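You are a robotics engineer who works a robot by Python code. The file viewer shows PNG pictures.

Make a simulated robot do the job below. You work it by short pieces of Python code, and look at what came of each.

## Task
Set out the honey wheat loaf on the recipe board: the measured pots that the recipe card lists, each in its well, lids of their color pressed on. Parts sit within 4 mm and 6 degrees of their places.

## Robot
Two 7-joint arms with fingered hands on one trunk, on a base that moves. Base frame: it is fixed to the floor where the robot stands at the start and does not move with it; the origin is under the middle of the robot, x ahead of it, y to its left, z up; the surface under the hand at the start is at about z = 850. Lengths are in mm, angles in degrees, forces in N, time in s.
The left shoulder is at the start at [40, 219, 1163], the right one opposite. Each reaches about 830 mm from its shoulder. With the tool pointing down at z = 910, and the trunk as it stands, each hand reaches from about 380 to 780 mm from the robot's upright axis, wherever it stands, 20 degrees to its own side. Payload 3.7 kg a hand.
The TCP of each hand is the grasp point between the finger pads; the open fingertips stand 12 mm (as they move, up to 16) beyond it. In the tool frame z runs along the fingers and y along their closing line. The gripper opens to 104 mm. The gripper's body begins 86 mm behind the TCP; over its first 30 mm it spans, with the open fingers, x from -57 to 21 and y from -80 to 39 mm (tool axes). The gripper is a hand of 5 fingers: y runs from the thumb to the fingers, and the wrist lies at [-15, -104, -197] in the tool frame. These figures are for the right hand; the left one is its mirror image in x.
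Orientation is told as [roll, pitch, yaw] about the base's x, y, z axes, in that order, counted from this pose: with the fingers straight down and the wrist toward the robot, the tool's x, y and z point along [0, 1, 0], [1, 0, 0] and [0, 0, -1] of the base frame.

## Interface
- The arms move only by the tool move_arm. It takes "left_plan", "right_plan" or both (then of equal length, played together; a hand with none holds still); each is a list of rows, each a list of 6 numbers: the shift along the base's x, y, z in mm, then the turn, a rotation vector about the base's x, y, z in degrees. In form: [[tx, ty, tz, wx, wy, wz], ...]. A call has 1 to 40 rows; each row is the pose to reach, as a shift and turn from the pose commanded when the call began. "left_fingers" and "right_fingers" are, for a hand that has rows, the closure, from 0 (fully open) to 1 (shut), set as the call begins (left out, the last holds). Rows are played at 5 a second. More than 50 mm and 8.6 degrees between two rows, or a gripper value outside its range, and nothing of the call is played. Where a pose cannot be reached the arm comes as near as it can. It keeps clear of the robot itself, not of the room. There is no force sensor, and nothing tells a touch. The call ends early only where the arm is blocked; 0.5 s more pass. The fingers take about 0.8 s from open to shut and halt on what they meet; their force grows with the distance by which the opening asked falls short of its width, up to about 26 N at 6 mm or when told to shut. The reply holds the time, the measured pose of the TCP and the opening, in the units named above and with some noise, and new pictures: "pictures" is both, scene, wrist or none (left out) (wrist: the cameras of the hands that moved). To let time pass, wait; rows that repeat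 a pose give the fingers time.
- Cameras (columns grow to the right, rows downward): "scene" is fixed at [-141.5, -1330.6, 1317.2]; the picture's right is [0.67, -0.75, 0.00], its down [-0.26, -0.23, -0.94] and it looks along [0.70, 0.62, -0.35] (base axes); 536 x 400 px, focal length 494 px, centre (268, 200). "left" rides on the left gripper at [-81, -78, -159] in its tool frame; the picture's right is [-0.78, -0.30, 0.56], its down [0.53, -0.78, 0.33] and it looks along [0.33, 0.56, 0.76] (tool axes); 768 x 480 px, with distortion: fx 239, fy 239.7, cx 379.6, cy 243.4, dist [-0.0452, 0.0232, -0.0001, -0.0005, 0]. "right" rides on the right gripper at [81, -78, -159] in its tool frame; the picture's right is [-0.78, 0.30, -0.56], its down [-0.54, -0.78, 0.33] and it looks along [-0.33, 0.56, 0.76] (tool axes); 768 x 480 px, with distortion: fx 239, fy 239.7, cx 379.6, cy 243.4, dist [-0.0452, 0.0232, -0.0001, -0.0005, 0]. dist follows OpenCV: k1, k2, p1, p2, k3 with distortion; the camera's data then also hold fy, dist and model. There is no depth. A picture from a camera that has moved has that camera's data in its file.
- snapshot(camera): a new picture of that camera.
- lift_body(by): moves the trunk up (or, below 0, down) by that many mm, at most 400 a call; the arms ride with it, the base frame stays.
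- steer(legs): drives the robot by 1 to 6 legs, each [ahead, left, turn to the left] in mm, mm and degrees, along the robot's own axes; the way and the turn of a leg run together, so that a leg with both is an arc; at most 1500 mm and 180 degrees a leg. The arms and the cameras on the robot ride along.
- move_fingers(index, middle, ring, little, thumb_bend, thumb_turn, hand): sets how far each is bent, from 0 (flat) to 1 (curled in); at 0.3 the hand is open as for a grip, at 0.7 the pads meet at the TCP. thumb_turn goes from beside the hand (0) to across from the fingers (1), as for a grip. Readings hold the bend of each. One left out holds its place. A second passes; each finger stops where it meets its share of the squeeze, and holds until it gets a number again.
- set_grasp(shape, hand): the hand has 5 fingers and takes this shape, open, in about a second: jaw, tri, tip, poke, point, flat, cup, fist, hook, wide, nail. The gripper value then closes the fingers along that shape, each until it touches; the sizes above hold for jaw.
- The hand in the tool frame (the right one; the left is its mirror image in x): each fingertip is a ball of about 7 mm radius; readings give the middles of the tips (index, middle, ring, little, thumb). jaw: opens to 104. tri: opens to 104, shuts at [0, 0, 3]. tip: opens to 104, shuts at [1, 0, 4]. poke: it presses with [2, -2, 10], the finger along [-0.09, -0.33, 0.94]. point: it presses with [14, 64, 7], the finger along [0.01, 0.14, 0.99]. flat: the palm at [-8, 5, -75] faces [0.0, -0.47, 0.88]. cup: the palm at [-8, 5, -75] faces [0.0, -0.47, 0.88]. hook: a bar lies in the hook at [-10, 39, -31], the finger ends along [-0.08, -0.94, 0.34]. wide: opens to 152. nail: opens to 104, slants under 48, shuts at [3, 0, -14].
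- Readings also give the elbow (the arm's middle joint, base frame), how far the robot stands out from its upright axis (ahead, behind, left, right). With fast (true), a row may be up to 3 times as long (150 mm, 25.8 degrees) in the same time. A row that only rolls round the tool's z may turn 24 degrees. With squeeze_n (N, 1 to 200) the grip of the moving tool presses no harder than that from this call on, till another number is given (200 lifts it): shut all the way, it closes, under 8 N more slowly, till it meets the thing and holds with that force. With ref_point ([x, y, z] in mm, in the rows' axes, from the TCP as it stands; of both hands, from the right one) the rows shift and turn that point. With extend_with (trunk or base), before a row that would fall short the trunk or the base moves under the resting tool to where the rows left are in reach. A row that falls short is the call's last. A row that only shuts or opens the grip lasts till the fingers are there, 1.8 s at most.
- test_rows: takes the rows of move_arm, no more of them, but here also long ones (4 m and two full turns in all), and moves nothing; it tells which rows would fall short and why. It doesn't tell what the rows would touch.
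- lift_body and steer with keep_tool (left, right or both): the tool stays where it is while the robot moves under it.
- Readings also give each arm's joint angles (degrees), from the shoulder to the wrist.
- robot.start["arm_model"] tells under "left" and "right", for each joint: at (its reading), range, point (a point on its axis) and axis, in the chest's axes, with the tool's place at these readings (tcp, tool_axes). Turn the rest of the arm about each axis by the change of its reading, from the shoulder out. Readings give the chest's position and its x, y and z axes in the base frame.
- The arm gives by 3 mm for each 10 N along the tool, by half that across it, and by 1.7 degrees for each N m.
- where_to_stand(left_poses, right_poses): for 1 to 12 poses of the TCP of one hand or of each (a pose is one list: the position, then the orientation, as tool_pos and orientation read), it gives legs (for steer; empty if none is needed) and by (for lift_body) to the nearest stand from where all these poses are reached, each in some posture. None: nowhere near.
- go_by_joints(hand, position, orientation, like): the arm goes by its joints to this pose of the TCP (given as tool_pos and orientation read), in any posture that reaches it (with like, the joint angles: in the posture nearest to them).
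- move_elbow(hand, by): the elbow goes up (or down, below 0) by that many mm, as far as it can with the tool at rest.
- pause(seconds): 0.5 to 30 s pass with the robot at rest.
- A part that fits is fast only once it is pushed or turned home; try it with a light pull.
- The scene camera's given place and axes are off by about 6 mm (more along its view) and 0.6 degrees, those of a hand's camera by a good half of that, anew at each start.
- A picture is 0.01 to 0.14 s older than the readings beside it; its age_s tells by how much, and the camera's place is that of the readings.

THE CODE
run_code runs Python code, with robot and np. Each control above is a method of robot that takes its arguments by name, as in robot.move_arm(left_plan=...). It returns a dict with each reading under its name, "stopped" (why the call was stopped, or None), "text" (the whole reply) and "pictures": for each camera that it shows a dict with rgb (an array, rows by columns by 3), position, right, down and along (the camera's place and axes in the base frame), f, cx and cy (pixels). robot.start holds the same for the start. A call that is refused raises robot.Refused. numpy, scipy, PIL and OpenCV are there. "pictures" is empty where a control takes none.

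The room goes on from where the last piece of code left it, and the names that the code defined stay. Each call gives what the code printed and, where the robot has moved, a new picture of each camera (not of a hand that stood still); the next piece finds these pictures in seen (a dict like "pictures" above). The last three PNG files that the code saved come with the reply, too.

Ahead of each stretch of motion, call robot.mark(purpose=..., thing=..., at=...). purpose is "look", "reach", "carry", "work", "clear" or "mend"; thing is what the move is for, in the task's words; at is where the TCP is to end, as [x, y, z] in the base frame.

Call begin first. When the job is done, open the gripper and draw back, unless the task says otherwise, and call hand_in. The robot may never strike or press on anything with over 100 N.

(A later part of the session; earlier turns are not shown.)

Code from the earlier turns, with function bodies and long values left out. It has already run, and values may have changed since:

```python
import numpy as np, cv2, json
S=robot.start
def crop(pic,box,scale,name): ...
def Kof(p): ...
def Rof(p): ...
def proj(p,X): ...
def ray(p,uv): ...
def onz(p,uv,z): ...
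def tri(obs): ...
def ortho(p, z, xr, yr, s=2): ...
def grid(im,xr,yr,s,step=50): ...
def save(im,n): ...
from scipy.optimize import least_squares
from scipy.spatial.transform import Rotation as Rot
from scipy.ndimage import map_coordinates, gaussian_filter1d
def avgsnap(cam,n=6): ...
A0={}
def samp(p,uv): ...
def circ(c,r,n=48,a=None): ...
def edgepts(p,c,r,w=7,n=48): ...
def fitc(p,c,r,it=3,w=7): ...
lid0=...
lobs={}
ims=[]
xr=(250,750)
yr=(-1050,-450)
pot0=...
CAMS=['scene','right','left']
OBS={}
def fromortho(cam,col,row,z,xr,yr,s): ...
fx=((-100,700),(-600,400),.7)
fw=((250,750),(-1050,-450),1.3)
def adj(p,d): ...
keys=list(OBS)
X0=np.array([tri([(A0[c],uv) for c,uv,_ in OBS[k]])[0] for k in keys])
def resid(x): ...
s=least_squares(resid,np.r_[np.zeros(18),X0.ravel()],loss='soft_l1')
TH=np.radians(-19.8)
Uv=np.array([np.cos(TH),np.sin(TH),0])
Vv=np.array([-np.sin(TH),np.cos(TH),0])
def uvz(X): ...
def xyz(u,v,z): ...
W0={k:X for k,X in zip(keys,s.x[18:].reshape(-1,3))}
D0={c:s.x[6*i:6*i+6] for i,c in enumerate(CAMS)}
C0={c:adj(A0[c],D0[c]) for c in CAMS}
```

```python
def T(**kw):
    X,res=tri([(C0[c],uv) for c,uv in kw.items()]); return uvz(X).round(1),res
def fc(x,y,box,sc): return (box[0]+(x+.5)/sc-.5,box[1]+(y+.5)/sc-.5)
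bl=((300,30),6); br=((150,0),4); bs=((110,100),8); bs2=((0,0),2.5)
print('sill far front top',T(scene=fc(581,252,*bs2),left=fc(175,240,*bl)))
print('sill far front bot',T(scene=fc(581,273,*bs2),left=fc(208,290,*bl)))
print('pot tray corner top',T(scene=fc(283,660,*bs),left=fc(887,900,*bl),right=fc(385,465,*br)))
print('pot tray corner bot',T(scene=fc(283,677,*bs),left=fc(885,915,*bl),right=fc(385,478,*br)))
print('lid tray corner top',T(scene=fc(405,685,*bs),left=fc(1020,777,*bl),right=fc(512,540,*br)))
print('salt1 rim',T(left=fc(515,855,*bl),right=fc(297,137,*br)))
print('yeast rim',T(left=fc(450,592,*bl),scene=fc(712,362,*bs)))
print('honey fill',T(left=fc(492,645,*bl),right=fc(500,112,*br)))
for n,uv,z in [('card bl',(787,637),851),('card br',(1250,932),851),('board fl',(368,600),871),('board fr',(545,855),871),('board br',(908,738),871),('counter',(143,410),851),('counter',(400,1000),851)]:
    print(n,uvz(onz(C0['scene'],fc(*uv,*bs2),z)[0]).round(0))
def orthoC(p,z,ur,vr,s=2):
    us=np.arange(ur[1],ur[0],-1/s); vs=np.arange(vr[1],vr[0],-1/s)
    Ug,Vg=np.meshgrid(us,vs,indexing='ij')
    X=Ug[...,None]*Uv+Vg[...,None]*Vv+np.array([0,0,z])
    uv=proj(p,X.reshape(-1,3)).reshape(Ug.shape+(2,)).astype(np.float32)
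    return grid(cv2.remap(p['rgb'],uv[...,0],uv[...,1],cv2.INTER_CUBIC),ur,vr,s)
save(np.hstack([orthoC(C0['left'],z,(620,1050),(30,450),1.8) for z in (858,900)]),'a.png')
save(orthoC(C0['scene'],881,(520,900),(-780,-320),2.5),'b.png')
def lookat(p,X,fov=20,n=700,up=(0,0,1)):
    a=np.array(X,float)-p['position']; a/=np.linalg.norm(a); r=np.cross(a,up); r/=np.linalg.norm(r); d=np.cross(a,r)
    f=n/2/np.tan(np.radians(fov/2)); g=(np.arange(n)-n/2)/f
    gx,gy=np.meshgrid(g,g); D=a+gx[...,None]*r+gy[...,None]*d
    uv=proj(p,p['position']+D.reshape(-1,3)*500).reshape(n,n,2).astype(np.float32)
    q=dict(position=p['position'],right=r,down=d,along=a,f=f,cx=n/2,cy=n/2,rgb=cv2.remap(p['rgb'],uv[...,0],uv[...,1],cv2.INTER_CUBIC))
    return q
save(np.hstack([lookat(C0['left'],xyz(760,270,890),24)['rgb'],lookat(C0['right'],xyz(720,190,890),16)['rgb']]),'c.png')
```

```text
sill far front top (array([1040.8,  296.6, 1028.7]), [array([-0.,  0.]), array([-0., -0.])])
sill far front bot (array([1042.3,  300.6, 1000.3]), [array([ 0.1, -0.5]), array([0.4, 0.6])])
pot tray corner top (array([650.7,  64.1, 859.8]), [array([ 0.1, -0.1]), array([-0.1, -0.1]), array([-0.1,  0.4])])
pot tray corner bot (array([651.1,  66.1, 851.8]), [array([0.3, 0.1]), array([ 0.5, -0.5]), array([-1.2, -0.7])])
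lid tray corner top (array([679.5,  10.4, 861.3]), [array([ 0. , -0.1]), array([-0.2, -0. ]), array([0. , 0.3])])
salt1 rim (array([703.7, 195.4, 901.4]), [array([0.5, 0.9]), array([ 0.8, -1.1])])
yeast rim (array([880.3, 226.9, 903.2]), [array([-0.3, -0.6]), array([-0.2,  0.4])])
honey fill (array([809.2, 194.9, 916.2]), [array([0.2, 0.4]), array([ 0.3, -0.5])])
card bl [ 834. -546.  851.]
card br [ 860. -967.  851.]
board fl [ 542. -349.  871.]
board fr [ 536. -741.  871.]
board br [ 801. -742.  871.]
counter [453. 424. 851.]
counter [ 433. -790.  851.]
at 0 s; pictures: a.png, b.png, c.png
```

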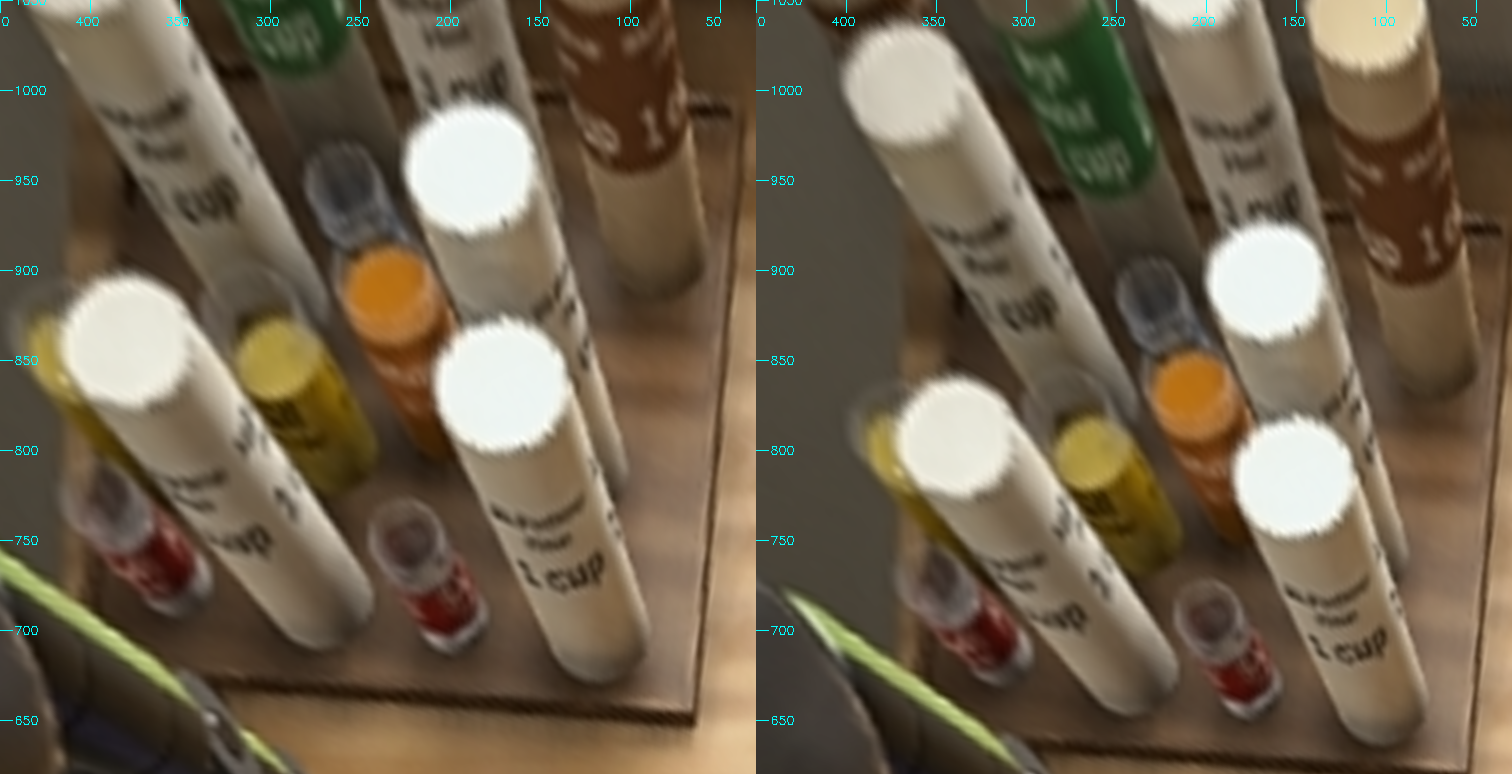

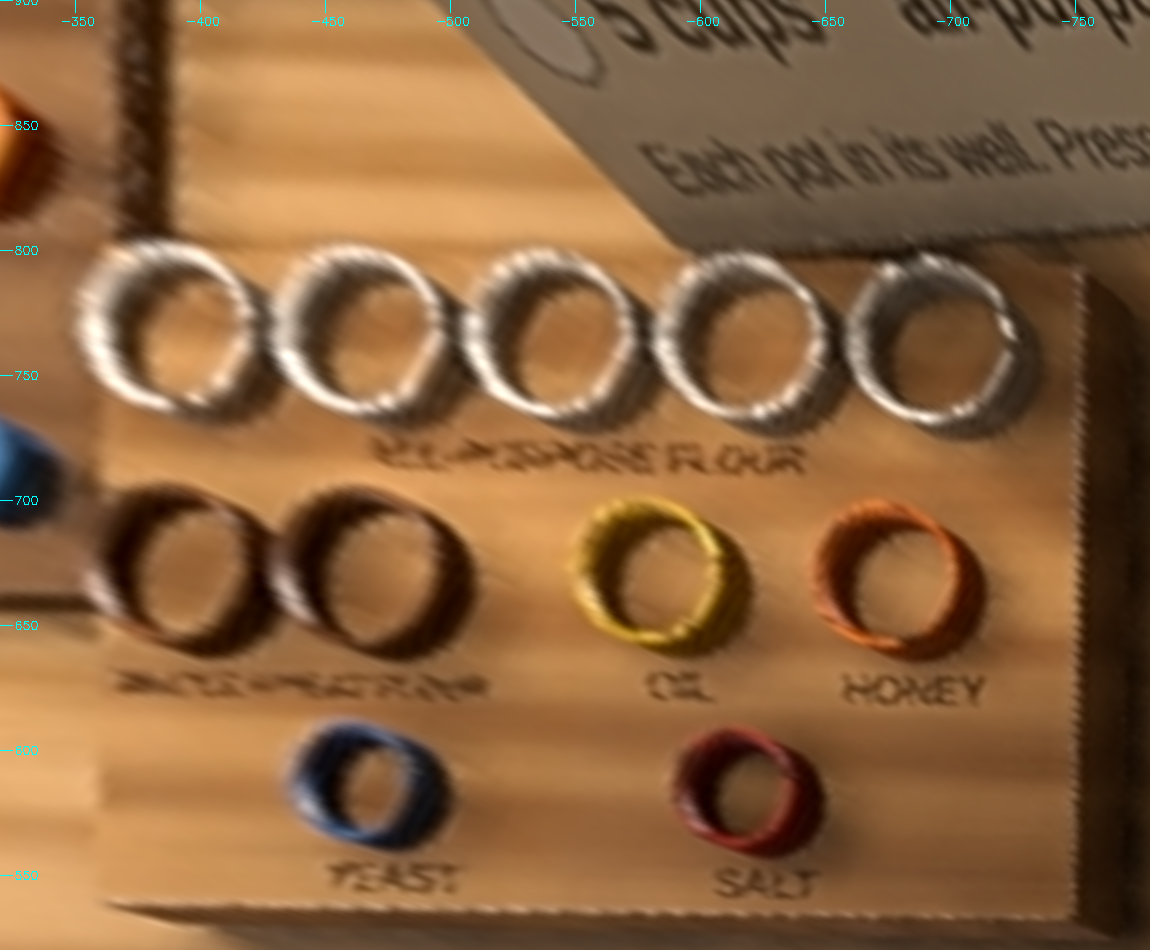

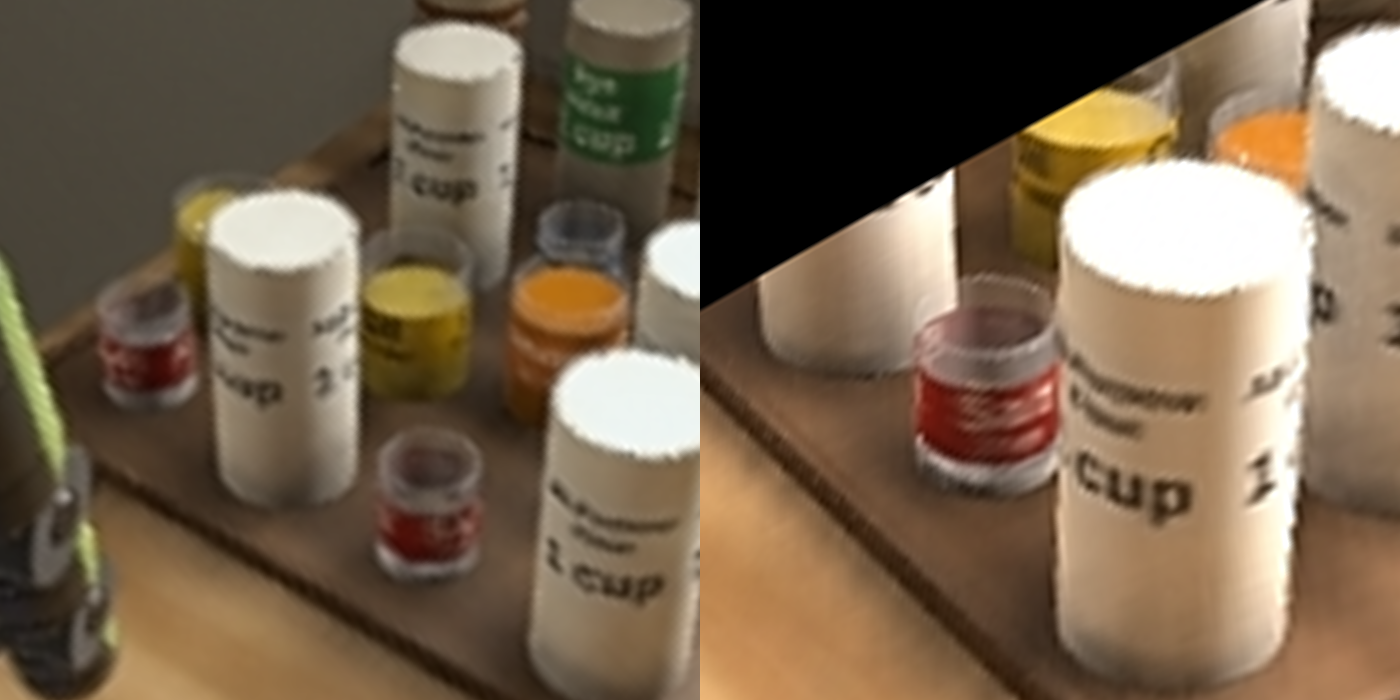

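```python
ur=(-50,600); vr=(-450,450)
save(np.vstack([np.hstack([orthoC(C0[k],z,ur,vr,.85) for k in ['left','right']]) for z in (40,250)]),'a.png')
save(lookat(C0['scene'],xyz(420,0,400),45,900)['rgb'],'b.png')
AM=S['arm_model']['left']
def fkc(q,AM=AM):
    # chest frame: returns tcp, tool axes (columns), joint points, axes
    R=np.eye(3); t=np.zeros(3); pts=[]; axs=[]
    for i in range(7):
        p=R@np.array(AM['point'][i])+t; a=R@np.array(AM['axis'][i]); a/=np.linalg.norm(a)
        pts.append(p); axs.append(a)
        Ri=Rot.from_rotvec(a*np.radians(q[i]-AM['at'][i])).as_matrix()
        R=Ri@R; t=Ri@(t-p)+p
    return R@np.array(AM['tcp'])+t, R@np.array(AM['tool_axes']).T, np.array(pts), np.array(axs)
R0=np.array([[0,1,0],[1,0,0],[0,0,-1.]]).T
def Rtool(rpy): return Rot.from_euler('xyz',rpy,degrees=True).as_matrix()@R0
print(fkc(AM['at'])[0])
r=robot.test_rows(left_plan=[[250,250,-100,0,0,0]]); print(r['text'],r.keys())
poses=[list(xyz(968,340,955))+[0,0,0],list(xyz(672,-390,965))+[0,0,-60]]
r=robot.where_to_stand(left_poses=poses); print(r['text'])
```

```text
[353.5 -54.3 -29.9]
every row is in reach
left fingertips at the last pose, as now bent (base frame): [[663.0, 186.0, 1029.0], [664.0, 203.0, 1028.0], [665.0, 220.0, 1032.0], [662.0, 235.0, 1051.0], [546.0, 192.0, 1030.0]] dict_keys(['stopped', 'text', 'every row is in reach', 'left fingertips at the last pose, as now bent (base frame)', 'pictures'])
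legs: [[225.0, 75.0, 0.0], [0.0, 0.0, -90.0]]
by: 0.0
at 0 s; pictures: scene, a.png, b.png
```

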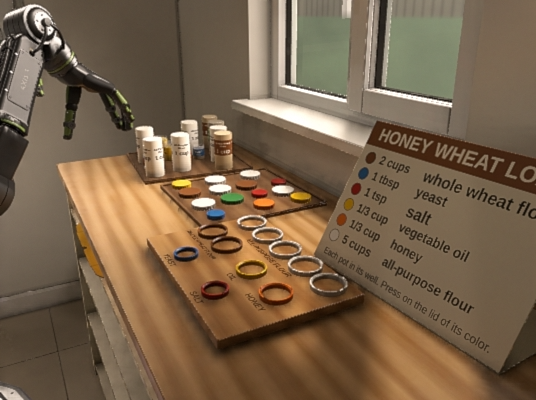

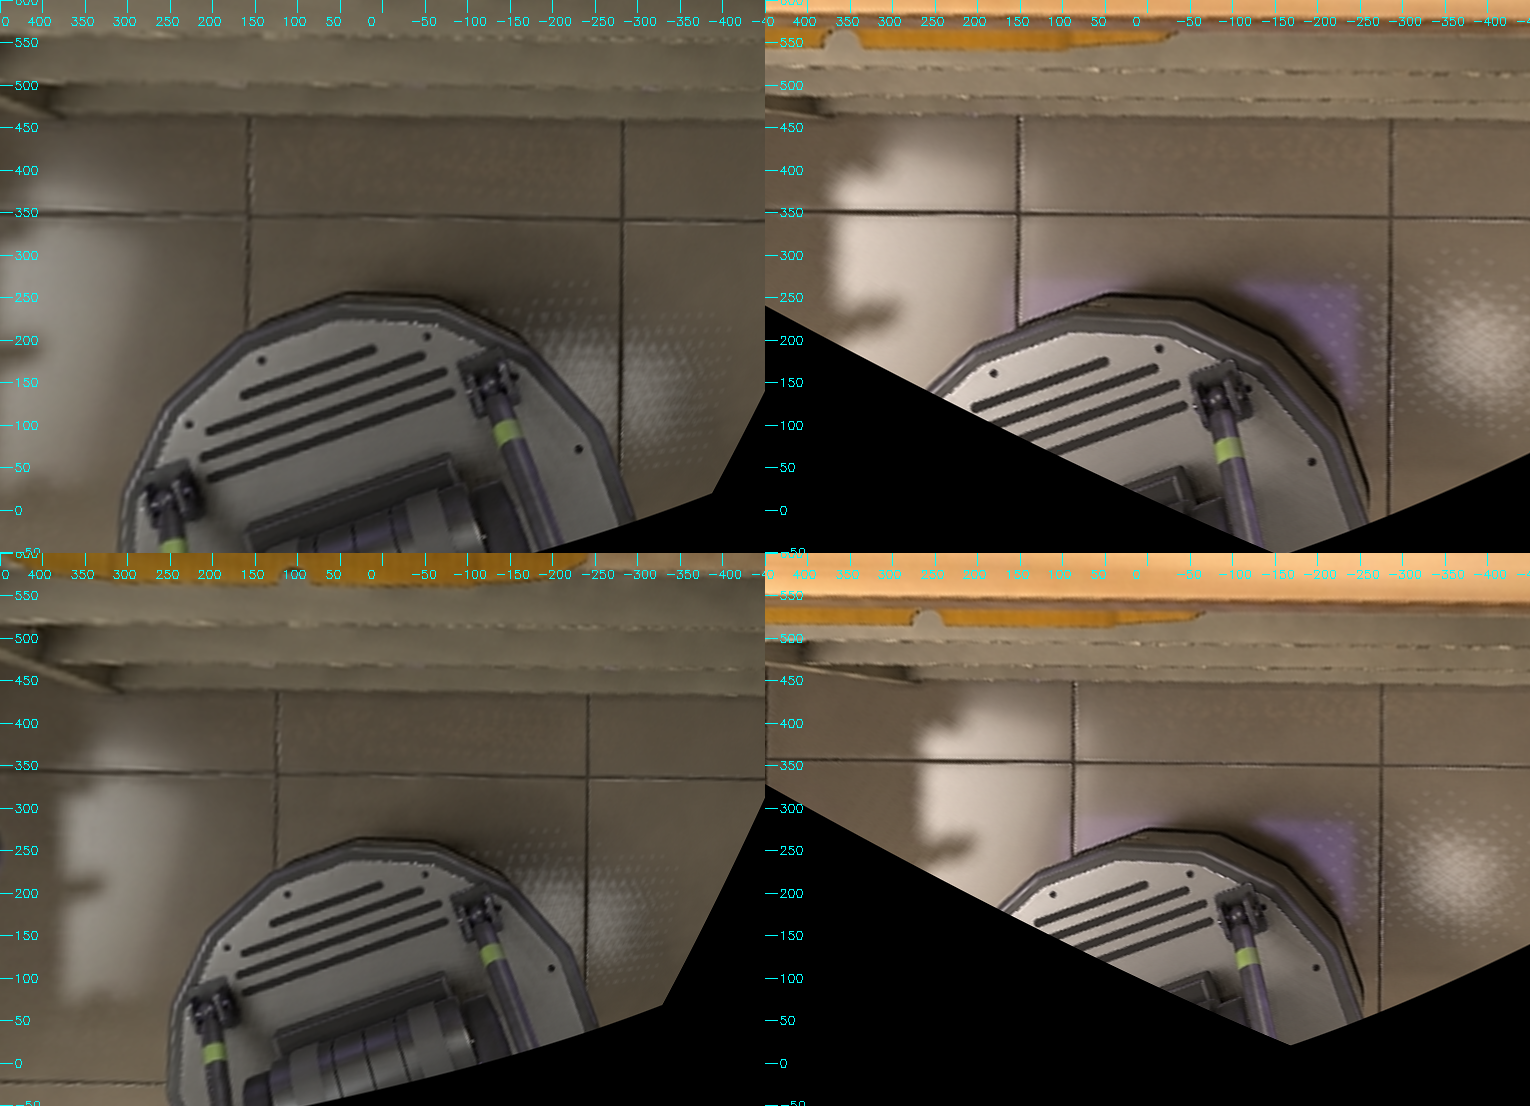

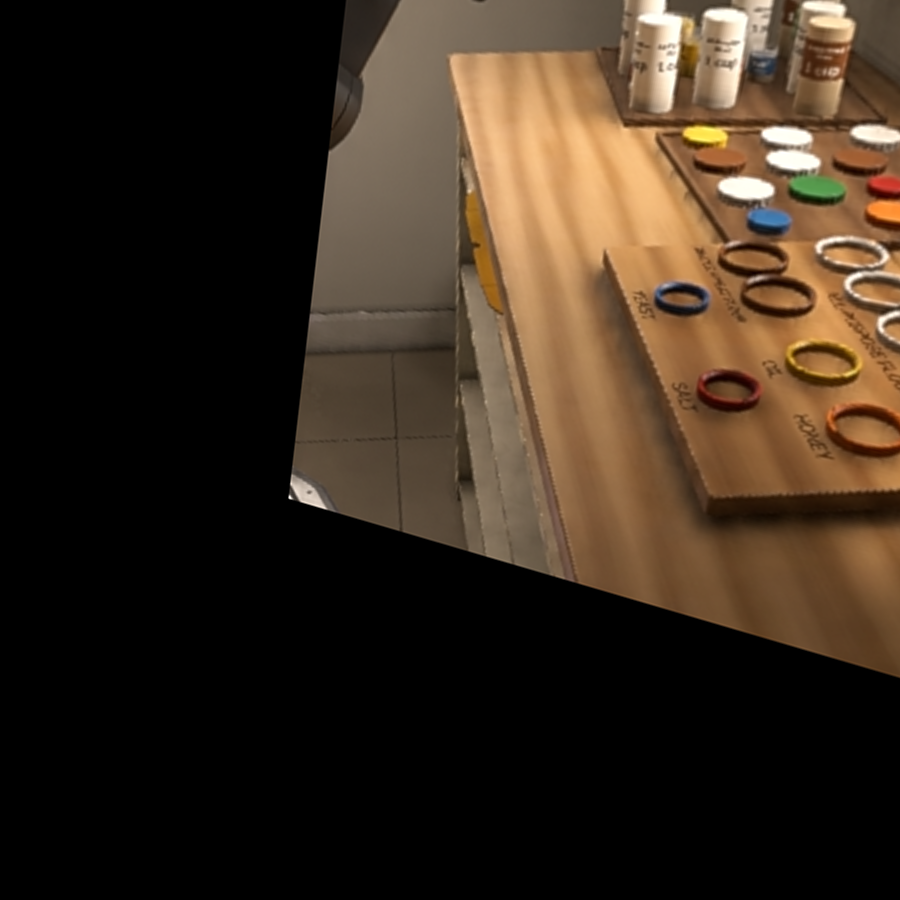

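```python
RNG=np.array(AM['range'])
AP=np.array(AM['point']); AA=np.array(AM['axis']); AA/=np.linalg.norm(AA,axis=1)[:,None]; AT=np.array(AM['at']); TA=np.array(AM['tool_axes']).T; TC=np.array(AM['tcp'])
def rod(a,t):
    K=np.array([[0,-a[2],a[1]],[a[2],0,-a[0]],[-a[1],a[0],0]]); return np.eye(3)+np.sin(t)*K+(1-np.cos(t))*K@K
def fkc(q):
    R=np.eye(3); t=np.zeros(3); pts=np.zeros((7,3)); axs=np.zeros((7,3))
    for i in range(7):
        p=R@AP[i]+t; a=R@AA[i]; pts[i]=p; axs[i]=a
        Ri=rod(a,np.radians(q[i]-AT[i])); R=Ri@R; t=Ri@(t-p)+p
    return R@TC+t,R@TA,pts,axs
def Rz(d): return rod([0,0,1.],np.radians(d))
def standT(u,v,h,z=1162.5): return xyz(u,v,z),Rz(h-19.8)
def Rphi(phi): return Rz(phi-19.8)@R0
def ikstep(q,Xc,Rc,it=30,qref=None,k0=0):
    q=np.array(q,float)
    for i in range(it):
        t,R,pts,axs=fkc(q)
        e=np.r_[(Xc-t)/300,Rot.from_matrix(Rc@R.T).as_rotvec()]
        J=np.vstack([np.cross(axs,t-pts).T/300,axs.T])
        free=np.ones(7)
        for _ in range(3):
            Jf=J*free; Ji=Jf.T@np.linalg.inv(Jf@Jf.T+1e-4*np.eye(6)); dq=Ji@e
            if qref is not None and i<it//2: dq+=k0*(np.diag(free)-Ji@Jf)@np.radians(qref-q)
            dq=np.degrees(dq); m=abs(dq).max()
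            if m>8: dq*=8/m
            bad=((q+dq<RNG[:,0]+1)&(dq<0))|((q+dq>RNG[:,1]-1)&(dq>0))
            if not bad.any(): break
            free[bad]=0
        q=np.clip(q+dq,RNG[:,0]+1,RNG[:,1]-1)
        if qref is None and np.linalg.norm(e)<1e-4: break
    t,R,pts,axs=fkc(q)
    return q,np.linalg.norm(Xc-t),np.degrees(np.linalg.norm(Rot.from_matrix(Rc@R.T).as_rotvec())),pts
def simpath(q,st,wps,verbose=True):
    cp,cR=st
    t,R,_,_=fkc(q); X=cp+cR@t; Rw=cR@R; 
    for nm,(u,v,z,phi) in wps:
        X1=xyz(u,v,z); R1=Rphi(phi); rv=Rot.from_matrix(R1@Rw.T).as_rotvec(); n=int(np.linalg.norm(X1-X)/40)+2; zmin=1e9
        for s_ in np.linspace(0,1,n)[1:]:
            q,e,ea,pts=ikstep(q,cR.T@(X+(X1-X)*s_-cp),cR.T@Rot.from_rotvec(rv*s_).as_matrix()@Rw,12)
            zmin=min(zmin,(cp+cR@pts[3])[2])
        X,Rw=X1,R1
        if verbose: print(nm.ljust(7),q.round(0),'err',round(e,1),round(ea,1),'elbow',uvz(cp+cR@pts[3]).round(0),'zmin',round(zmin))
    return q
def shoulder(u,v,h): return np.array([u,v])+Rz(h)[:2,:2]@np.array([38.6,221.7])
for h in (-35,-45):
    v0=100-shoulder(0,0,h)[1]; print('h',h,'v0',v0,shoulder(165,v0,h))
    q=simpath(AT,standT(165,v0,h),[('H',(968,340,955,20)),('Br1',(672,-390,970,-35)),('D',(874,292,955,15)),('W1',(769,-391,970,-35)),('F',(907,83,955,0)),('Br2',(672,-465,970,-45))])
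    v0=-170-shoulder(0,0,h)[1]; print('h',h,'v0',v0,shoulder(165,v0,h))
    q=simpath(q,standT(165,v0,h),[('E',(926,162,955,25)),('W2',(768,-467,970,-20)),('B',(714,267,955,30)),('W5',(765,-693,970,-45)),('oil2',(810,350,915,45)),('oilw',(673,-580,930,-30)),('lidY1',(730,-24,865,10)),('lidBL',(728,-278,865,0)),('yeastw',(585,-465,920,-20)),('lidW5',(952,-211,865,0))])
```

```text
h -35 v0 -59.46595777571909 [323.78116485 100.        ]
H       [ 86.  77. -87.  42.  75. -55.  25.] err 0.0 0.0 elbow [ 572.  298. 1157.] zmin 1157
Br1     [ 89.  15. -88.  78.  55. -75.  67.] err 0.0 0.0 elbow [ 616.  -25. 1160.] zmin 1158
D       [ 87.  97. -89.  84.  66. -59.  44.] err 0.0 0.0 elbow [ 490.  371. 1163.] zmin 1158
W1      [ 89.  13. -87.  56.  61. -65.  48.] err 0.0 0.0 elbow [ 611.  -37. 1159.] zmin 1158
F       [ 87.  75. -88.  84.  61. -64.  51.] err 0.0 0.0 elbow [ 579.  289. 1157.] zmin 1156
Br2     [ 89.   2. -87.  55.  61. -66.  49.] err 0.0 0.0 elbow [ 580.  -89. 1158.] zmin 1156
h -35 v0 -329.46595777571906 [ 323.78116485 -170.        ]
E       [ 87.  86. -90.  41.  80. -53.  20.] err 0.0 0.0 elbow [ 540.   63. 1160.] zmin 1159
W2      [ 90.  47. -89.  98.  55. -77.  70.] err 0.0 0.0 elbow [ 639. -126. 1161.] zmin 1160
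B       [ 90. 127. -92.  80.  77. -53.  23.] err 0.0 0.0 elbow [ 334.  148. 1161.] zmin 1161
W5      [ 89.   7. -85.  45.  67. -60.  32.] err 0.0 0.0 elbow [ 595. -335. 1157.] zmin 1157
oil2    [  86.   89. -129.   14.  131.  -43.    2.] err 0.0 0.0 elbow [ 524.   76. 1148.] zmin 1148
oilw    [ 88.  28. -94.  96.  52. -76.  79.] err 0.0 0.0 elbow [ 636. -226. 1152.] zmin 1152
lidY1   [  80.  113. -104.  118.   44.  -49.   72.] err 0.0 0.0 elbow [ 409.  136. 1176.] zmin 1148
lidBL   [  83.   74. -103.  122.   39.  -75.   96.] err 0.0 0.0 elbow [ 581.   15. 1145.] zmin 1145
yeastw  [ 88.  40. -97. 129.  47. -94. 105.] err 0.0 0.0 elbow [ 641. -164. 1149.] zmin 1144
lidW5   [  84.   63. -100.   66.   64.  -48.   53.] err 0.0 0.0 elbow [ 612.  -39. 1140.] zmin 1140
h -45 v0 -29.471251635256834 [349.05989514 100.        ]
H       [ 78.  94. -82.  55.  74. -54.  32.] err 0.0 0.0 elbow [ 572.  327. 1165.] zmin 1165
Br1     [ 85.  24. -81.  83.  50. -82.  68.] err 0.0 0.0 elbow [ 638.  -29. 1137.] zmin 1135
D       [ 76. 112. -84.  91.  68. -56.  49.] err 0.0 0.0 elbow [ 496.  381. 1188.] zmin 1135
W1      [ 85.  24. -78.  63.  53. -72.  51.] err 0.0 0.0 elbow [ 637.  -32. 1139.] zmin 1134
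F       [ 75.  88. -77.  92.  60. -65.  55.] err 0.0 0.0 elbow [ 593.  303. 1159.] zmin 1134
Br2     [ 85.  12. -79.  61.  53. -72.  51.] err 0.0 0.0 elbow [ 604.  -89. 1138.] zmin 1130
h -45 v0 -299.47125163525686 [ 349.05989514 -170.        ]
E       [ 75. 103. -85.  53.  82. -50.  26.] err 0.0 0.0 elbow [ 536.   87. 1177.] zmin 1130
W2      [ 78.  56. -74. 104.  50. -85.  70.] err 0.0 0.0 elbow [ 662. -127. 1129.] zmin 1129
B       [ 76. 141. -96.  84.  87. -42.  25.] err 0.0 0.0 elbow [ 342.  143. 1216.] zmin 1132
W5      [ 82.  18. -71.  54.  53. -68.  35.] err 0.0 0.0 elbow [ 622. -329. 1128.] zmin 1113
oil2    [  82.  111. -109.   35.  104.  -41.   16.] err 0.0 0.0 elbow [ 497.  111. 1169.] zmin 1112
oilw    [ 71.  36. -71. 100.  40. -90.  73.] err 0.0 0.0 elbow [ 650. -231. 1080.] zmin 1080
lidY1   [ 46. 123. -92. 123.  32. -36. 100.] err 0.0 0.0 elbow [ 465.  106. 1269.] zmin 1078
lidBL   [ 51.  84. -71. 127.  37. -79.  98.] err 0.0 0.0 elbow [ 602.   21. 1135.] zmin 1135
yeastw  [  63.   45.  -71.  132.   38. -110.   97.] err 0.0 0.0 elbow [ 650. -174. 1062.] zmin 1062
lidW5   [ 57.  76. -66.  75.  55. -55.  55.] err 0.0 0.0 elbow [ 623.  -15. 1116.] zmin 1070
at 0 s; pictures: none, as the robot has not moved
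```

```python
LOG=[]   # every picture of the left hand with its readings
def arc_leg(cur,target_xy,heading):
    th=np.radians(heading-cur[2]); D=Rz(-cur[2])[:2,:2]@(np.array(target_xy)-np.array(cur[:2]))
    if abs(th)<1e-4: return [float(D[0]),float(D[1]),float(np.degrees(th))]
    V=np.array([[np.sin(th),-(1-np.cos(th))],[1-np.cos(th),np.sin(th)]])/th
    a=np.linalg.solve(V,D); return [float(a[0]),float(a[1]),float(np.degrees(th))]
leg=arc_leg(S['robot x, y, heading'],xyz(165,-50,0)[:2],-61.8); print(leg)
robot.mark(purpose='reach',thing='all-purpose flour pot',at=[float(a) for a in xyz(874,292,955)])
r=robot.steer(legs=[leg]); print(r['text'])
r=robot.set_grasp(shape='tri',hand='left'); print(r['text']); last=r
print(uvz(list(r['robot x, y, heading'][:2])+[0]))
```

```text
[177.53742752003302, -15.443952457506237, -61.8]
time_s: 3.6
left_tool_pos: [247.0, -442.1, 1131.3]
left_orientation: [0.2, 0.2, -62.6]
left_width: 103.6
left_shape: jaw
left_bend: [0.3, 0.3, 0.3, 0.3, 0.3, 0.97]
left_fingertips: [[-6.6, 58.1, 2.3], [10.9, 58.8, 4.2], [28.7, 60.3, -0.6], [42.7, 57.2, -19.2], [-0.3, -59.2, 2.2]]
left_joint angles: [111.6, 6.6, -75.0, 112.1, 80.3, -107.6, 102.0]
left_elbow: [499.4, -284.5, 1285.6]
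right_tool_pos: [-71.9, -608.9, 1098.1]
right_orientation: [0.0, 0.0, -62.5]
right_width: 103.5
right_shape: jaw
right_bend: [0.3, 0.3, 0.3, 0.3, 0.3, 0.97]
right_fingertips: [[5.7, 57.9, 2.1], [-10.8, 59.2, 3.2], [-27.8, 59.2, 0.5], [-43.2, 56.3, -18.9], [-0.1, -58.9, 2.2]]
right_joint angles: [17.3, 69.6, 29.1, 122.7, 77.7, -107.0, 22.4]
right_elbow: [-286.1, -414.1, 1072.2]
trunk travel left (down, up): [-400.0, 71.0]
robot x, y, heading: [135.6, -100.4, -62.2]
stands out: [434.0, 344.0, 300.0, 594.0]
chest position: [134.2, -102.1, 1162.9]
chest axes: [[0.4617, -0.8871, -0.0015], [0.8871, 0.4617, 0.0023], [-0.0014, -0.0024, 1.0]]
time_s: 4.5
left_tool_pos: [247.0, -441.6, 1131.6]
left_orientation: [0.2, 0.1, -62.6]
left_width: 101.9
left_shape: tri
left_bend: [0.31, 0.3, 0.92, 0.92, 0.3, 0.97]
left_fingertips: [[-7.9, 58.5, 3.4], [8.7, 59.2, 4.7], [25.0, -8.3, -49.2], [36.4, -8.0, -56.2], [-0.3, -59.2, 2.2]]
left_joint angles: [111.6, 6.6, -75.0, 112.1, 80.3, -107.6, 102.0]
left_elbow: [499.4, -284.5, 1285.6]
right_tool_pos: [-70.4, -609.1, 1097.1]
right_orientation: [0.0, 0.0, -62.5]
right_width: 103.5
right_shape: jaw
right_bend: [0.3, 0.3, 0.3, 0.3, 0.3, 0.97]
right_fingertips: [[5.7, 57.9, 2.1], [-10.8, 59.2, 3.2], [-27.8, 59.2, 0.5], [-43.2, 56.3, -18.9], [-0.1, -58.9, 2.2]]
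right_joint angles: [17.3, 69.6, 29.1, 122.8, 77.8, -107.0, 22.4]
right_elbow: [-286.1, -414.1, 1072.2]
trunk travel left (down, up): [-400.0, 71.0]
robot x, y, heading: [135.6, -100.4, -62.2]
stands out: [433.0, 344.0, 301.0, 594.0]
chest position: [134.2, -101.8, 1162.9]
chest axes: [[0.4617, -0.8871, -0.0012], [0.8871, 0.4617, 0.0022], [-0.0014, -0.002, 1.0]]
[161.59271946 -48.53156722   0.        ]
at 4 s; pictures: scene, right, left
```

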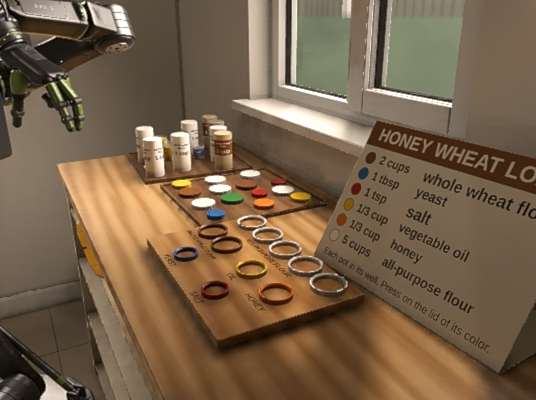

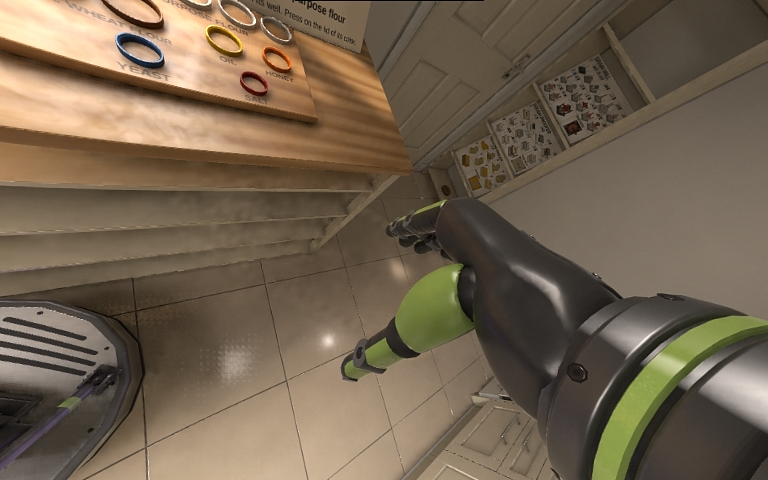

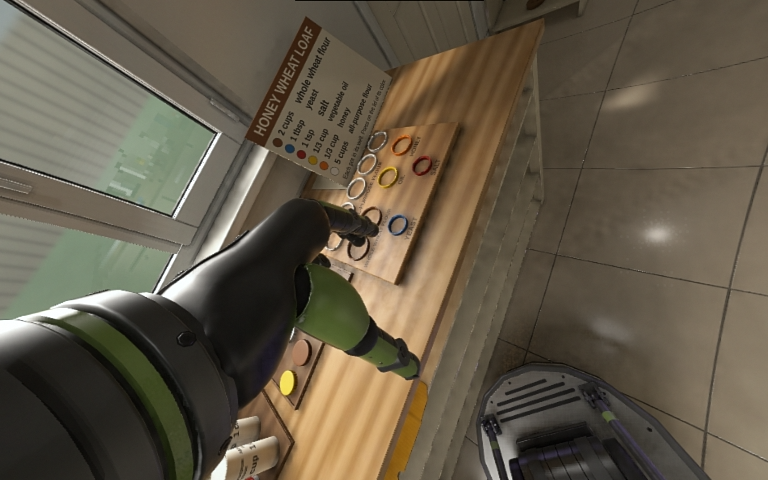

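```python
def pose_of(r,h='left'): return np.array(r[h+'_tool_pos'],float),Rtool(r[h+'_orientation'])
def phi_of(R): y=R[:,1]; return np.degrees(np.arctan2(y@Vv,y@Uv))
def logpic(name,r,n=4):
    p,_=avgsnap('left',n); X,R=pose_of(r)
    e=dict(name=name,p=p,X=X,R=R,tips=np.array(r['left_fingertips']),w=r['left_width']); LOG.append(e); return e
LOG.append(dict(name='start',p=A0['left'],X=pose_of(S)[0],R=pose_of(S)[1],tips=np.array(S['left_fingertips']),w=103.6))
logpic('stand1',last); RS1=avgsnap('right',4)[0]
def mkrows(X0,Rs,wps,vmax=45,wmax=7.5,acc=16,rad=40,vend=None):
    """wps: list of (u,v,z,phi); smooth path, eased at both ends. returns rows, poses"""
    ph0=phi_of(Rs); P=[np.r_[uvz(X0),ph0]]+[np.array(w,float) for w in wps]
    sc=np.array([1,1,1,vmax/wmax]); P=[p*sc for p in P]
    pts=[P[0]]
    for i in range(1,len(P)-1):
        a,b,c=P[i-1],P[i],P[i+1]; la=np.linalg.norm(b-a); lc=np.linalg.norm(c-b)
        rr=rad[i-1] if isinstance(rad,(list,tuple)) else rad
        da=min(rr,la*(.9 if i==1 else .5)); dc=min(rr,lc*(.9 if i==len(P)-2 else .5))
        p0=b+(a-b)*da/max(la,1e-6); p2=b+(c-b)*dc/max(lc,1e-6)
        for t in np.linspace(0,1,9): pts.append((1-t)**2*p0+2*t*(1-t)*b+t*t*p2)
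    pts.append(P[-1]); pts=np.array(pts); s=np.r_[0,np.cumsum(np.linalg.norm(np.diff(pts,axis=0),axis=1))]; L=s[-1]
    ve=acc if vend is None else vend
    n=1
    while True:
        st=np.minimum(vmax,np.minimum(acc*np.arange(1,n+1),ve*np.arange(n,0,-1)))
        if st.sum()>=L: break
        n+=1
    ss=np.cumsum(st)/st.sum()*L
    Q=np.stack([np.interp(ss,s,pts[:,k]) for k in range(4)],1)/sc
    e0=Rot.from_matrix(Rs@Rphi(ph0).T).as_rotvec(); rows=[]
    for q,f in zip(Q,ss/max(L,1e-6)):
        Rq=Rot.from_rotvec(e0*(1-f)).as_matrix()@Rphi(q[3])
        rows.append([float(a) for a in np.r_[xyz(*q[:3])-X0,np.degrees(Rot.from_matrix(Rq@Rs.T).as_rotvec())]])
    return rows,Q
def show(r):
    X,R=pose_of(r)
    print('t',r['time_s'],'stop',r['stopped'],'uvz',uvz(X).round(1),'phi',round(phi_of(R),1),'rp',r['left_orientation'][:2],'w',r['left_width'],'q',r['left_joint angles'],'elbow',uvz(r['left_elbow']).round(0),'chest z',r['chest position'][2])
CMD=[pose_of(last)[0],pose_of(last)[1]]
def go(wps,grip=None,sq=None,sync=False,test=True,**kw):
    global last
    if sync: CMD[0],CMD[1]=pose_of(last)
    rows,Q=mkrows(CMD[0],CMD[1],wps,**kw)
    if test:
        t=robot.test_rows(left_plan=rows)
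        if 'every row is in reach' not in t['text']: print(t['text']); raise RuntimeError('not in reach')
    a=dict(left_plan=rows)
    if grip is not None: a['left_fingers']=float(grip)
    if sq is not None: a['squeeze_n']=sq
    r=robot.move_arm(**a); last=r
    CMD[0],CMD[1]=xyz(*Q[-1,:3]),Rphi(Q[-1,3]); show(r)
    if r['stopped']: print(r['text']); raise RuntimeError('stopped')
    return r
def mark(p,thing,uvz_): robot.mark(purpose=p,thing=thing,at=[round(float(a),1) for a in xyz(*uvz_[:3])])
mark('reach','all-purpose flour pot',(874,292,955))
r=go([(640,20,1070,-8)],grip=0.25); e=logpic('way1',r); print(r['left_fingertips'])
```

```text
left hand would fall short: row 8, 9, 10, 11, 12, 13 (row 8: joint 4 at its end (1 is at the shoulder); short by 11.0 mm and 1.0 degrees; another posture of the arm reaches the last pose; with extend_with the robot looks for a place from which the rows are in reach)
left fingertips at the last pose, as now bent (base frame): [[657.0, -231.0, 1067.0], [666.0, -217.0, 1066.0], [614.0, -171.0, 1121.0], [619.0, -161.0, 1126.0], [557.0, -170.0, 1068.0]]
Traceback (most recent call last):
  File "code10", line 54, in <module>
    r=go([(640,20,1070,-8)],grip=0.25); e=logpic('way1',r); print(r['left_fingertips'])
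  File "code10", line 44, in go
    if 'every row is in reach' not in t['text']: print(t['text']); raise RuntimeError('not in reach')
                                                                   ^^^^^^^^^^^^^^^^^^^^^^^^^^^^^^^^^^
RuntimeError: not in reach
at 4 s; pictures: scene
```

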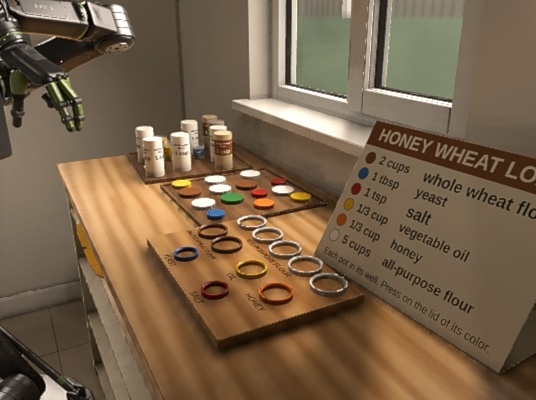

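```python
def chestT(r): 
    R=np.array(r['chest axes']).T; u,s_,vt=np.linalg.svd(R); return np.array(r['chest position']),u@vt
def sim(wps,r=None,**kw):
    r=r or last; cp,cR=chestT(r); q=np.array(r['left_joint angles']); rows,Q=mkrows(CMD[0],CMD[1],wps,**kw); out=[]
    for w in Q:
        q,e_,ea,pts=ikstep(q,cR.T@(xyz(*w[:3])-cp),cR.T@Rphi(w[3]),15); out.append(np.r_[q,e_,uvz(cp+cR@pts[3])])
    out=np.array(out); print('rows',len(rows),'q',out[-1,:7].round(0),'min',out[:,:7].min(0).round(0),'max',out[:,:7].max(0).round(0),'err',out[:,7].max().round(1),'elbow',out[-1,8:].round(0),'zmin',out[:,10].min().round(0))
    return rows
wps=[(660,-230,1095,-28),(770,0,1065,-2)]
sim(wps,rad=150)
r=go(wps,grip=0.25,rad=150); e=logpic('way1',r); print(r['left_fingertips'])
```

```text
rows 16 q [100.  85. -80. 118.  65. -95.  68.] min [ 100.    8.  -80.  113.   65. -107.   68.] max [111.  85. -75. 120.  80. -95. 101.] err 0.0 elbow [ 586.  287. 1175.] zmin 1175.0
t 8.8 stop None uvz [ 770.8    1.8 1065.7] phi -2.2 rp [-0.3, 0.0] w 77.0 q [111.3, 85.5, -91.6, 117.7, 65.6, -93.9, 68.0] elbow [ 584.  289. 1174.] chest z 1161.5
[[-8.7, 46.0, 4.2], [8.6, 46.2, 4.9], [25.2, -7.3, -54.4], [36.2, -7.2, -61.1], [0.4, -46.5, 3.0]]
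at 9 s; pictures: scene, left
```

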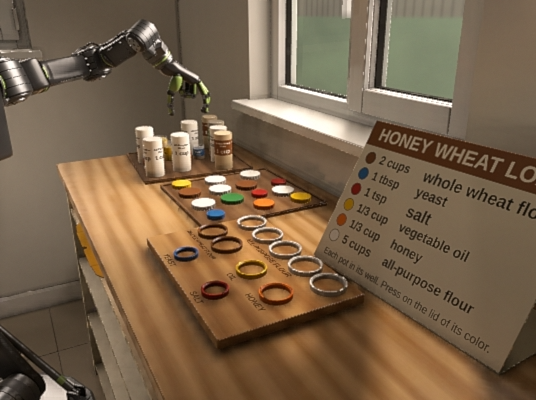

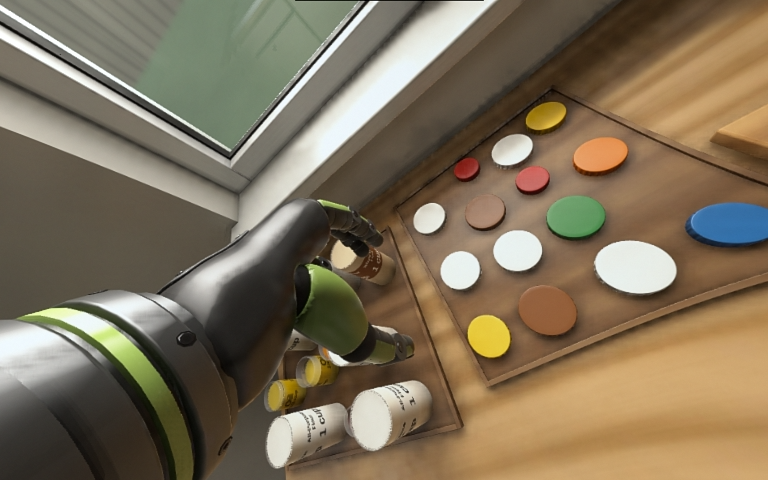

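```python
def lin(im): return (im.astype(float)/255)**2.2
def edge_img(p,c,r,w=2.5,n=60,a=None,pol=None):
    """edge points near the projected horizontal circle; returns uv, strength, angle"""
    if a is None: a=np.linspace(0,2*np.pi,n,endpoint=False)
    uv=proj(p,circ(c,r,a=a)); uv2=proj(p,circ(c,r,a=a+0.01)); uvo=proj(p,circ(c,r+1,a=a))
    t=uv2-uv; t/=np.linalg.norm(t,axis=1)[:,None]+1e-9; nr=np.stack([t[:,1],-t[:,0]],1); nr*=np.sign(((uvo-uv)*nr).sum(1))[:,None]
    H,W_=p['rgb'].shape[:2]; ok=(uv[:,0]>4)&(uv[:,0]<W_-5)&(uv[:,1]>4)&(uv[:,1]<H-5)
    ds=np.arange(-w-1.5,w+1.51,0.125)
    col=sum(samp(p,uv[:,None]+nr[:,None]*ds[None,:,None]+t[:,None]*k) for k in(-.6,0,.6))/3
    d=gaussian_filter1d(col,4,axis=1,order=1)*8
    g=np.linalg.norm(d,axis=2) if pol is None else d@np.array(pol,float)
    i=g[:,12:-12].argmax(1)+12; ok&=(i>12)&(i<len(ds)-13)
    gs=g[np.arange(len(a)),i]
    return (uv+nr*ds[i][:,None])[ok],gs[ok],a[ok]
def circ_res(p,uv,c,r):
    X=onz(p,uv,c[2]); d=X[:,:2]-c[:2]; rho=np.linalg.norm(d,axis=1); Y=X.copy(); Y[:,:2]=c[:2]+d/rho[:,None]*r
    Y2=Y.copy(); Y2[:,0]-=d[:,1]/rho*.5; Y2[:,1]+=d[:,0]/rho*.5
    a=proj(p,Y); t=proj(p,Y2)-a; t/=np.linalg.norm(t,axis=1)[:,None]
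    return (uv[:,0]-a[:,0])*t[:,1]-(uv[:,1]-a[:,1])*t[:,0]
def fit_circ(p,c,r,ws=(4,2,1.5),fixr=False,gmin=8,a=None,pol=None,n=60):
    c=np.array(c,float)
    for w in ws:
        uv,g,an=edge_img(p,c,r,w,n=n,a=a,pol=pol); uv=uv[g>gmin]
        if len(uv)<8: return None
        f=lambda x:circ_res(p,uv,np.r_[x[:2],c[2]],r if fixr else x[2])
        s=least_squares(f,[c[0],c[1]]+([] if fixr else [r]),loss='cauchy',f_scale=0.3 if w<3 else 0.7)
        c[:2]=s.x[:2]; r=r if fixr else s.x[2]
    return dict(c=c,r=r,uv=uv[abs(s.fun)<.7],e=np.median(abs(s.fun)),n=int((abs(s.fun)<.7).sum()))
def overlay(p,circs,box=None,sc=3,pts=None):
    H,W_=p['rgb'].shape[:2]
    if box is None: box=(0,0,W_,H)
    box=[int(max(0,box[0])),int(max(0,box[1])),int(min(W_,box[2])),int(min(H,box[3]))]
    im=cv2.resize(np.ascontiguousarray(p['rgb'][box[1]:box[3],box[0]:box[2]]),None,fx=sc,fy=sc,interpolation=cv2.INTER_CUBIC)
    f=lambda uv:((uv-box[:2]+.5)*sc-.5)
    for c,r in circs:
        for q in f(proj(p,circ(c,r,40))): 
            if abs(q).max()<1e4: cv2.circle(im,(int(round(q[0])),int(round(q[1]))),1,(0,255,255),-1)
    if pts is not None:
        for q in f(np.atleast_2d(pts)): 
            if abs(q).max()<1e4: cv2.circle(im,(int(round(q[0])),int(round(q[1]))),2,(255,0,255),-1)
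    return im
HE=D0['left'].copy()
def cam(e): return adj(e['p'],HE)
LR={k:(20.3 if k in('BL','R1','R2') else 25.5 if k in ('Y1','Y2','O') else 28.7) for k in lid0}
circs=[(W0['lid'+k],LR[k]) for k in lid0]+[(W0['pot'+k],26.5) for k in pot0]
e=LOG[2]; p=cam(e)
save(overlay(p,circs,(250,70,768,480),3,proj(p,e['X']+e['tips']@e['R'].T)),'a.png')
for k in lid0:
    o=[fit_circ(cam(LOG[i]),W0['lid'+k],LR[k]) for i in (0,2)]
    print(k,[(uvz(f['c']).round(1)[:2],round(f['r'],1),round(f['e'],2),f['n']) if f else None for f in o])
WELL={'W1':(769,-391,33),'W2':(768,-467,33),'W3':(767,-542,33),'W4':(766,-618,33),'W5':(765,-693,33),'Br1':(674,-390,33),'Br2':(672,-465,33),'oil':(673,-580,30),'honey':(670,-676,30),'yeast':(586,-465,25),'salt':(584,-616,25)}
p=cam(LOG[1]); save(overlay(p,[(xyz(u,v,881),r_) for u,v,r_ in WELL.values()],(300,110,470,290),6),'b.png')
```

```text
Y1 [(array([730.2, -24.2]), np.float64(26.0), np.float64(0.06), 60), (array([730.8, -23.2]), np.float64(26.3), np.float64(0.06), 60)]
B1 [(array([ 727.1, -100.7]), np.float64(28.9), np.float64(0.15), 59), (array([727.9, -99.9]), np.float64(29.4), np.float64(0.13), 59)]
W1 [(array([ 727.9, -197.8]), np.float64(29.6), np.float64(0.12), 60), (array([ 728.3, -197.2]), np.float64(29.8), np.float64(0.11), 59)]
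BL [(array([ 727.5, -277.8]), np.float64(20.8), np.float64(0.11), 57), (array([ 727.9, -277.2]), np.float64(21.1), np.float64(0.12), 44)]
W2 [(array([827.2, -37.7]), np.float64(29.6), np.float64(0.12), 60), (array([828.2, -36.9]), np.float64(29.8), np.float64(0.01), 60)]
W3 [(array([ 807.8, -118.1]), np.float64(29.7), np.float64(0.11), 60), (array([ 808.8, -117.5]), np.float64(29.8), np.float64(0.01), 60)]
G [(array([ 807.5, -198. ]), np.float64(29.0), np.float64(0.13), 60), (array([ 808.3, -197.4]), np.float64(29.3), np.float64(0.12), 55)]
O [(array([ 860.7, -272.8]), np.float64(25.8), np.float64(0.11), 42), (array([ 861.8, -272.1]), np.float64(26.0), np.float64(0.01), 60)]
B2 [(array([ 887.4, -118.7]), np.float64(29.1), np.float64(0.14), 49), (array([ 888.5, -117.6]), np.float64(28.9), np.float64(0.15), 51)]
R1 [(array([ 887.3, -198.1]), np.float64(20.7), np.float64(0.13), 57), (array([ 888.3, -197.4]), np.float64(20.7), np.float64(0.15), 57)]
W4 [(array([938. , -40.5]), np.float64(29.7), np.float64(0.12), 60), (array([939.6, -39.6]), np.float64(29.8), np.float64(0.01), 60)]
R2 [(array([ 977.3, -141.9]), np.float64(20.8), np.float64(0.12), 60), (array([ 979.4, -141. ]), np.float64(20.9), np.float64(0.13), 60)]
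W5 [(array([ 952. , -210.6]), np.float64(29.7), np.float64(0.02), 48), (array([ 953.4, -210. ]), np.float64(29.7), np.float64(0.02), 60)]
Y2 [None, (array([ 967.7, -277.7]), np.float64(26.1), np.float64(0.01), 60)]
at 9 s; pictures: a.png, b.png
```

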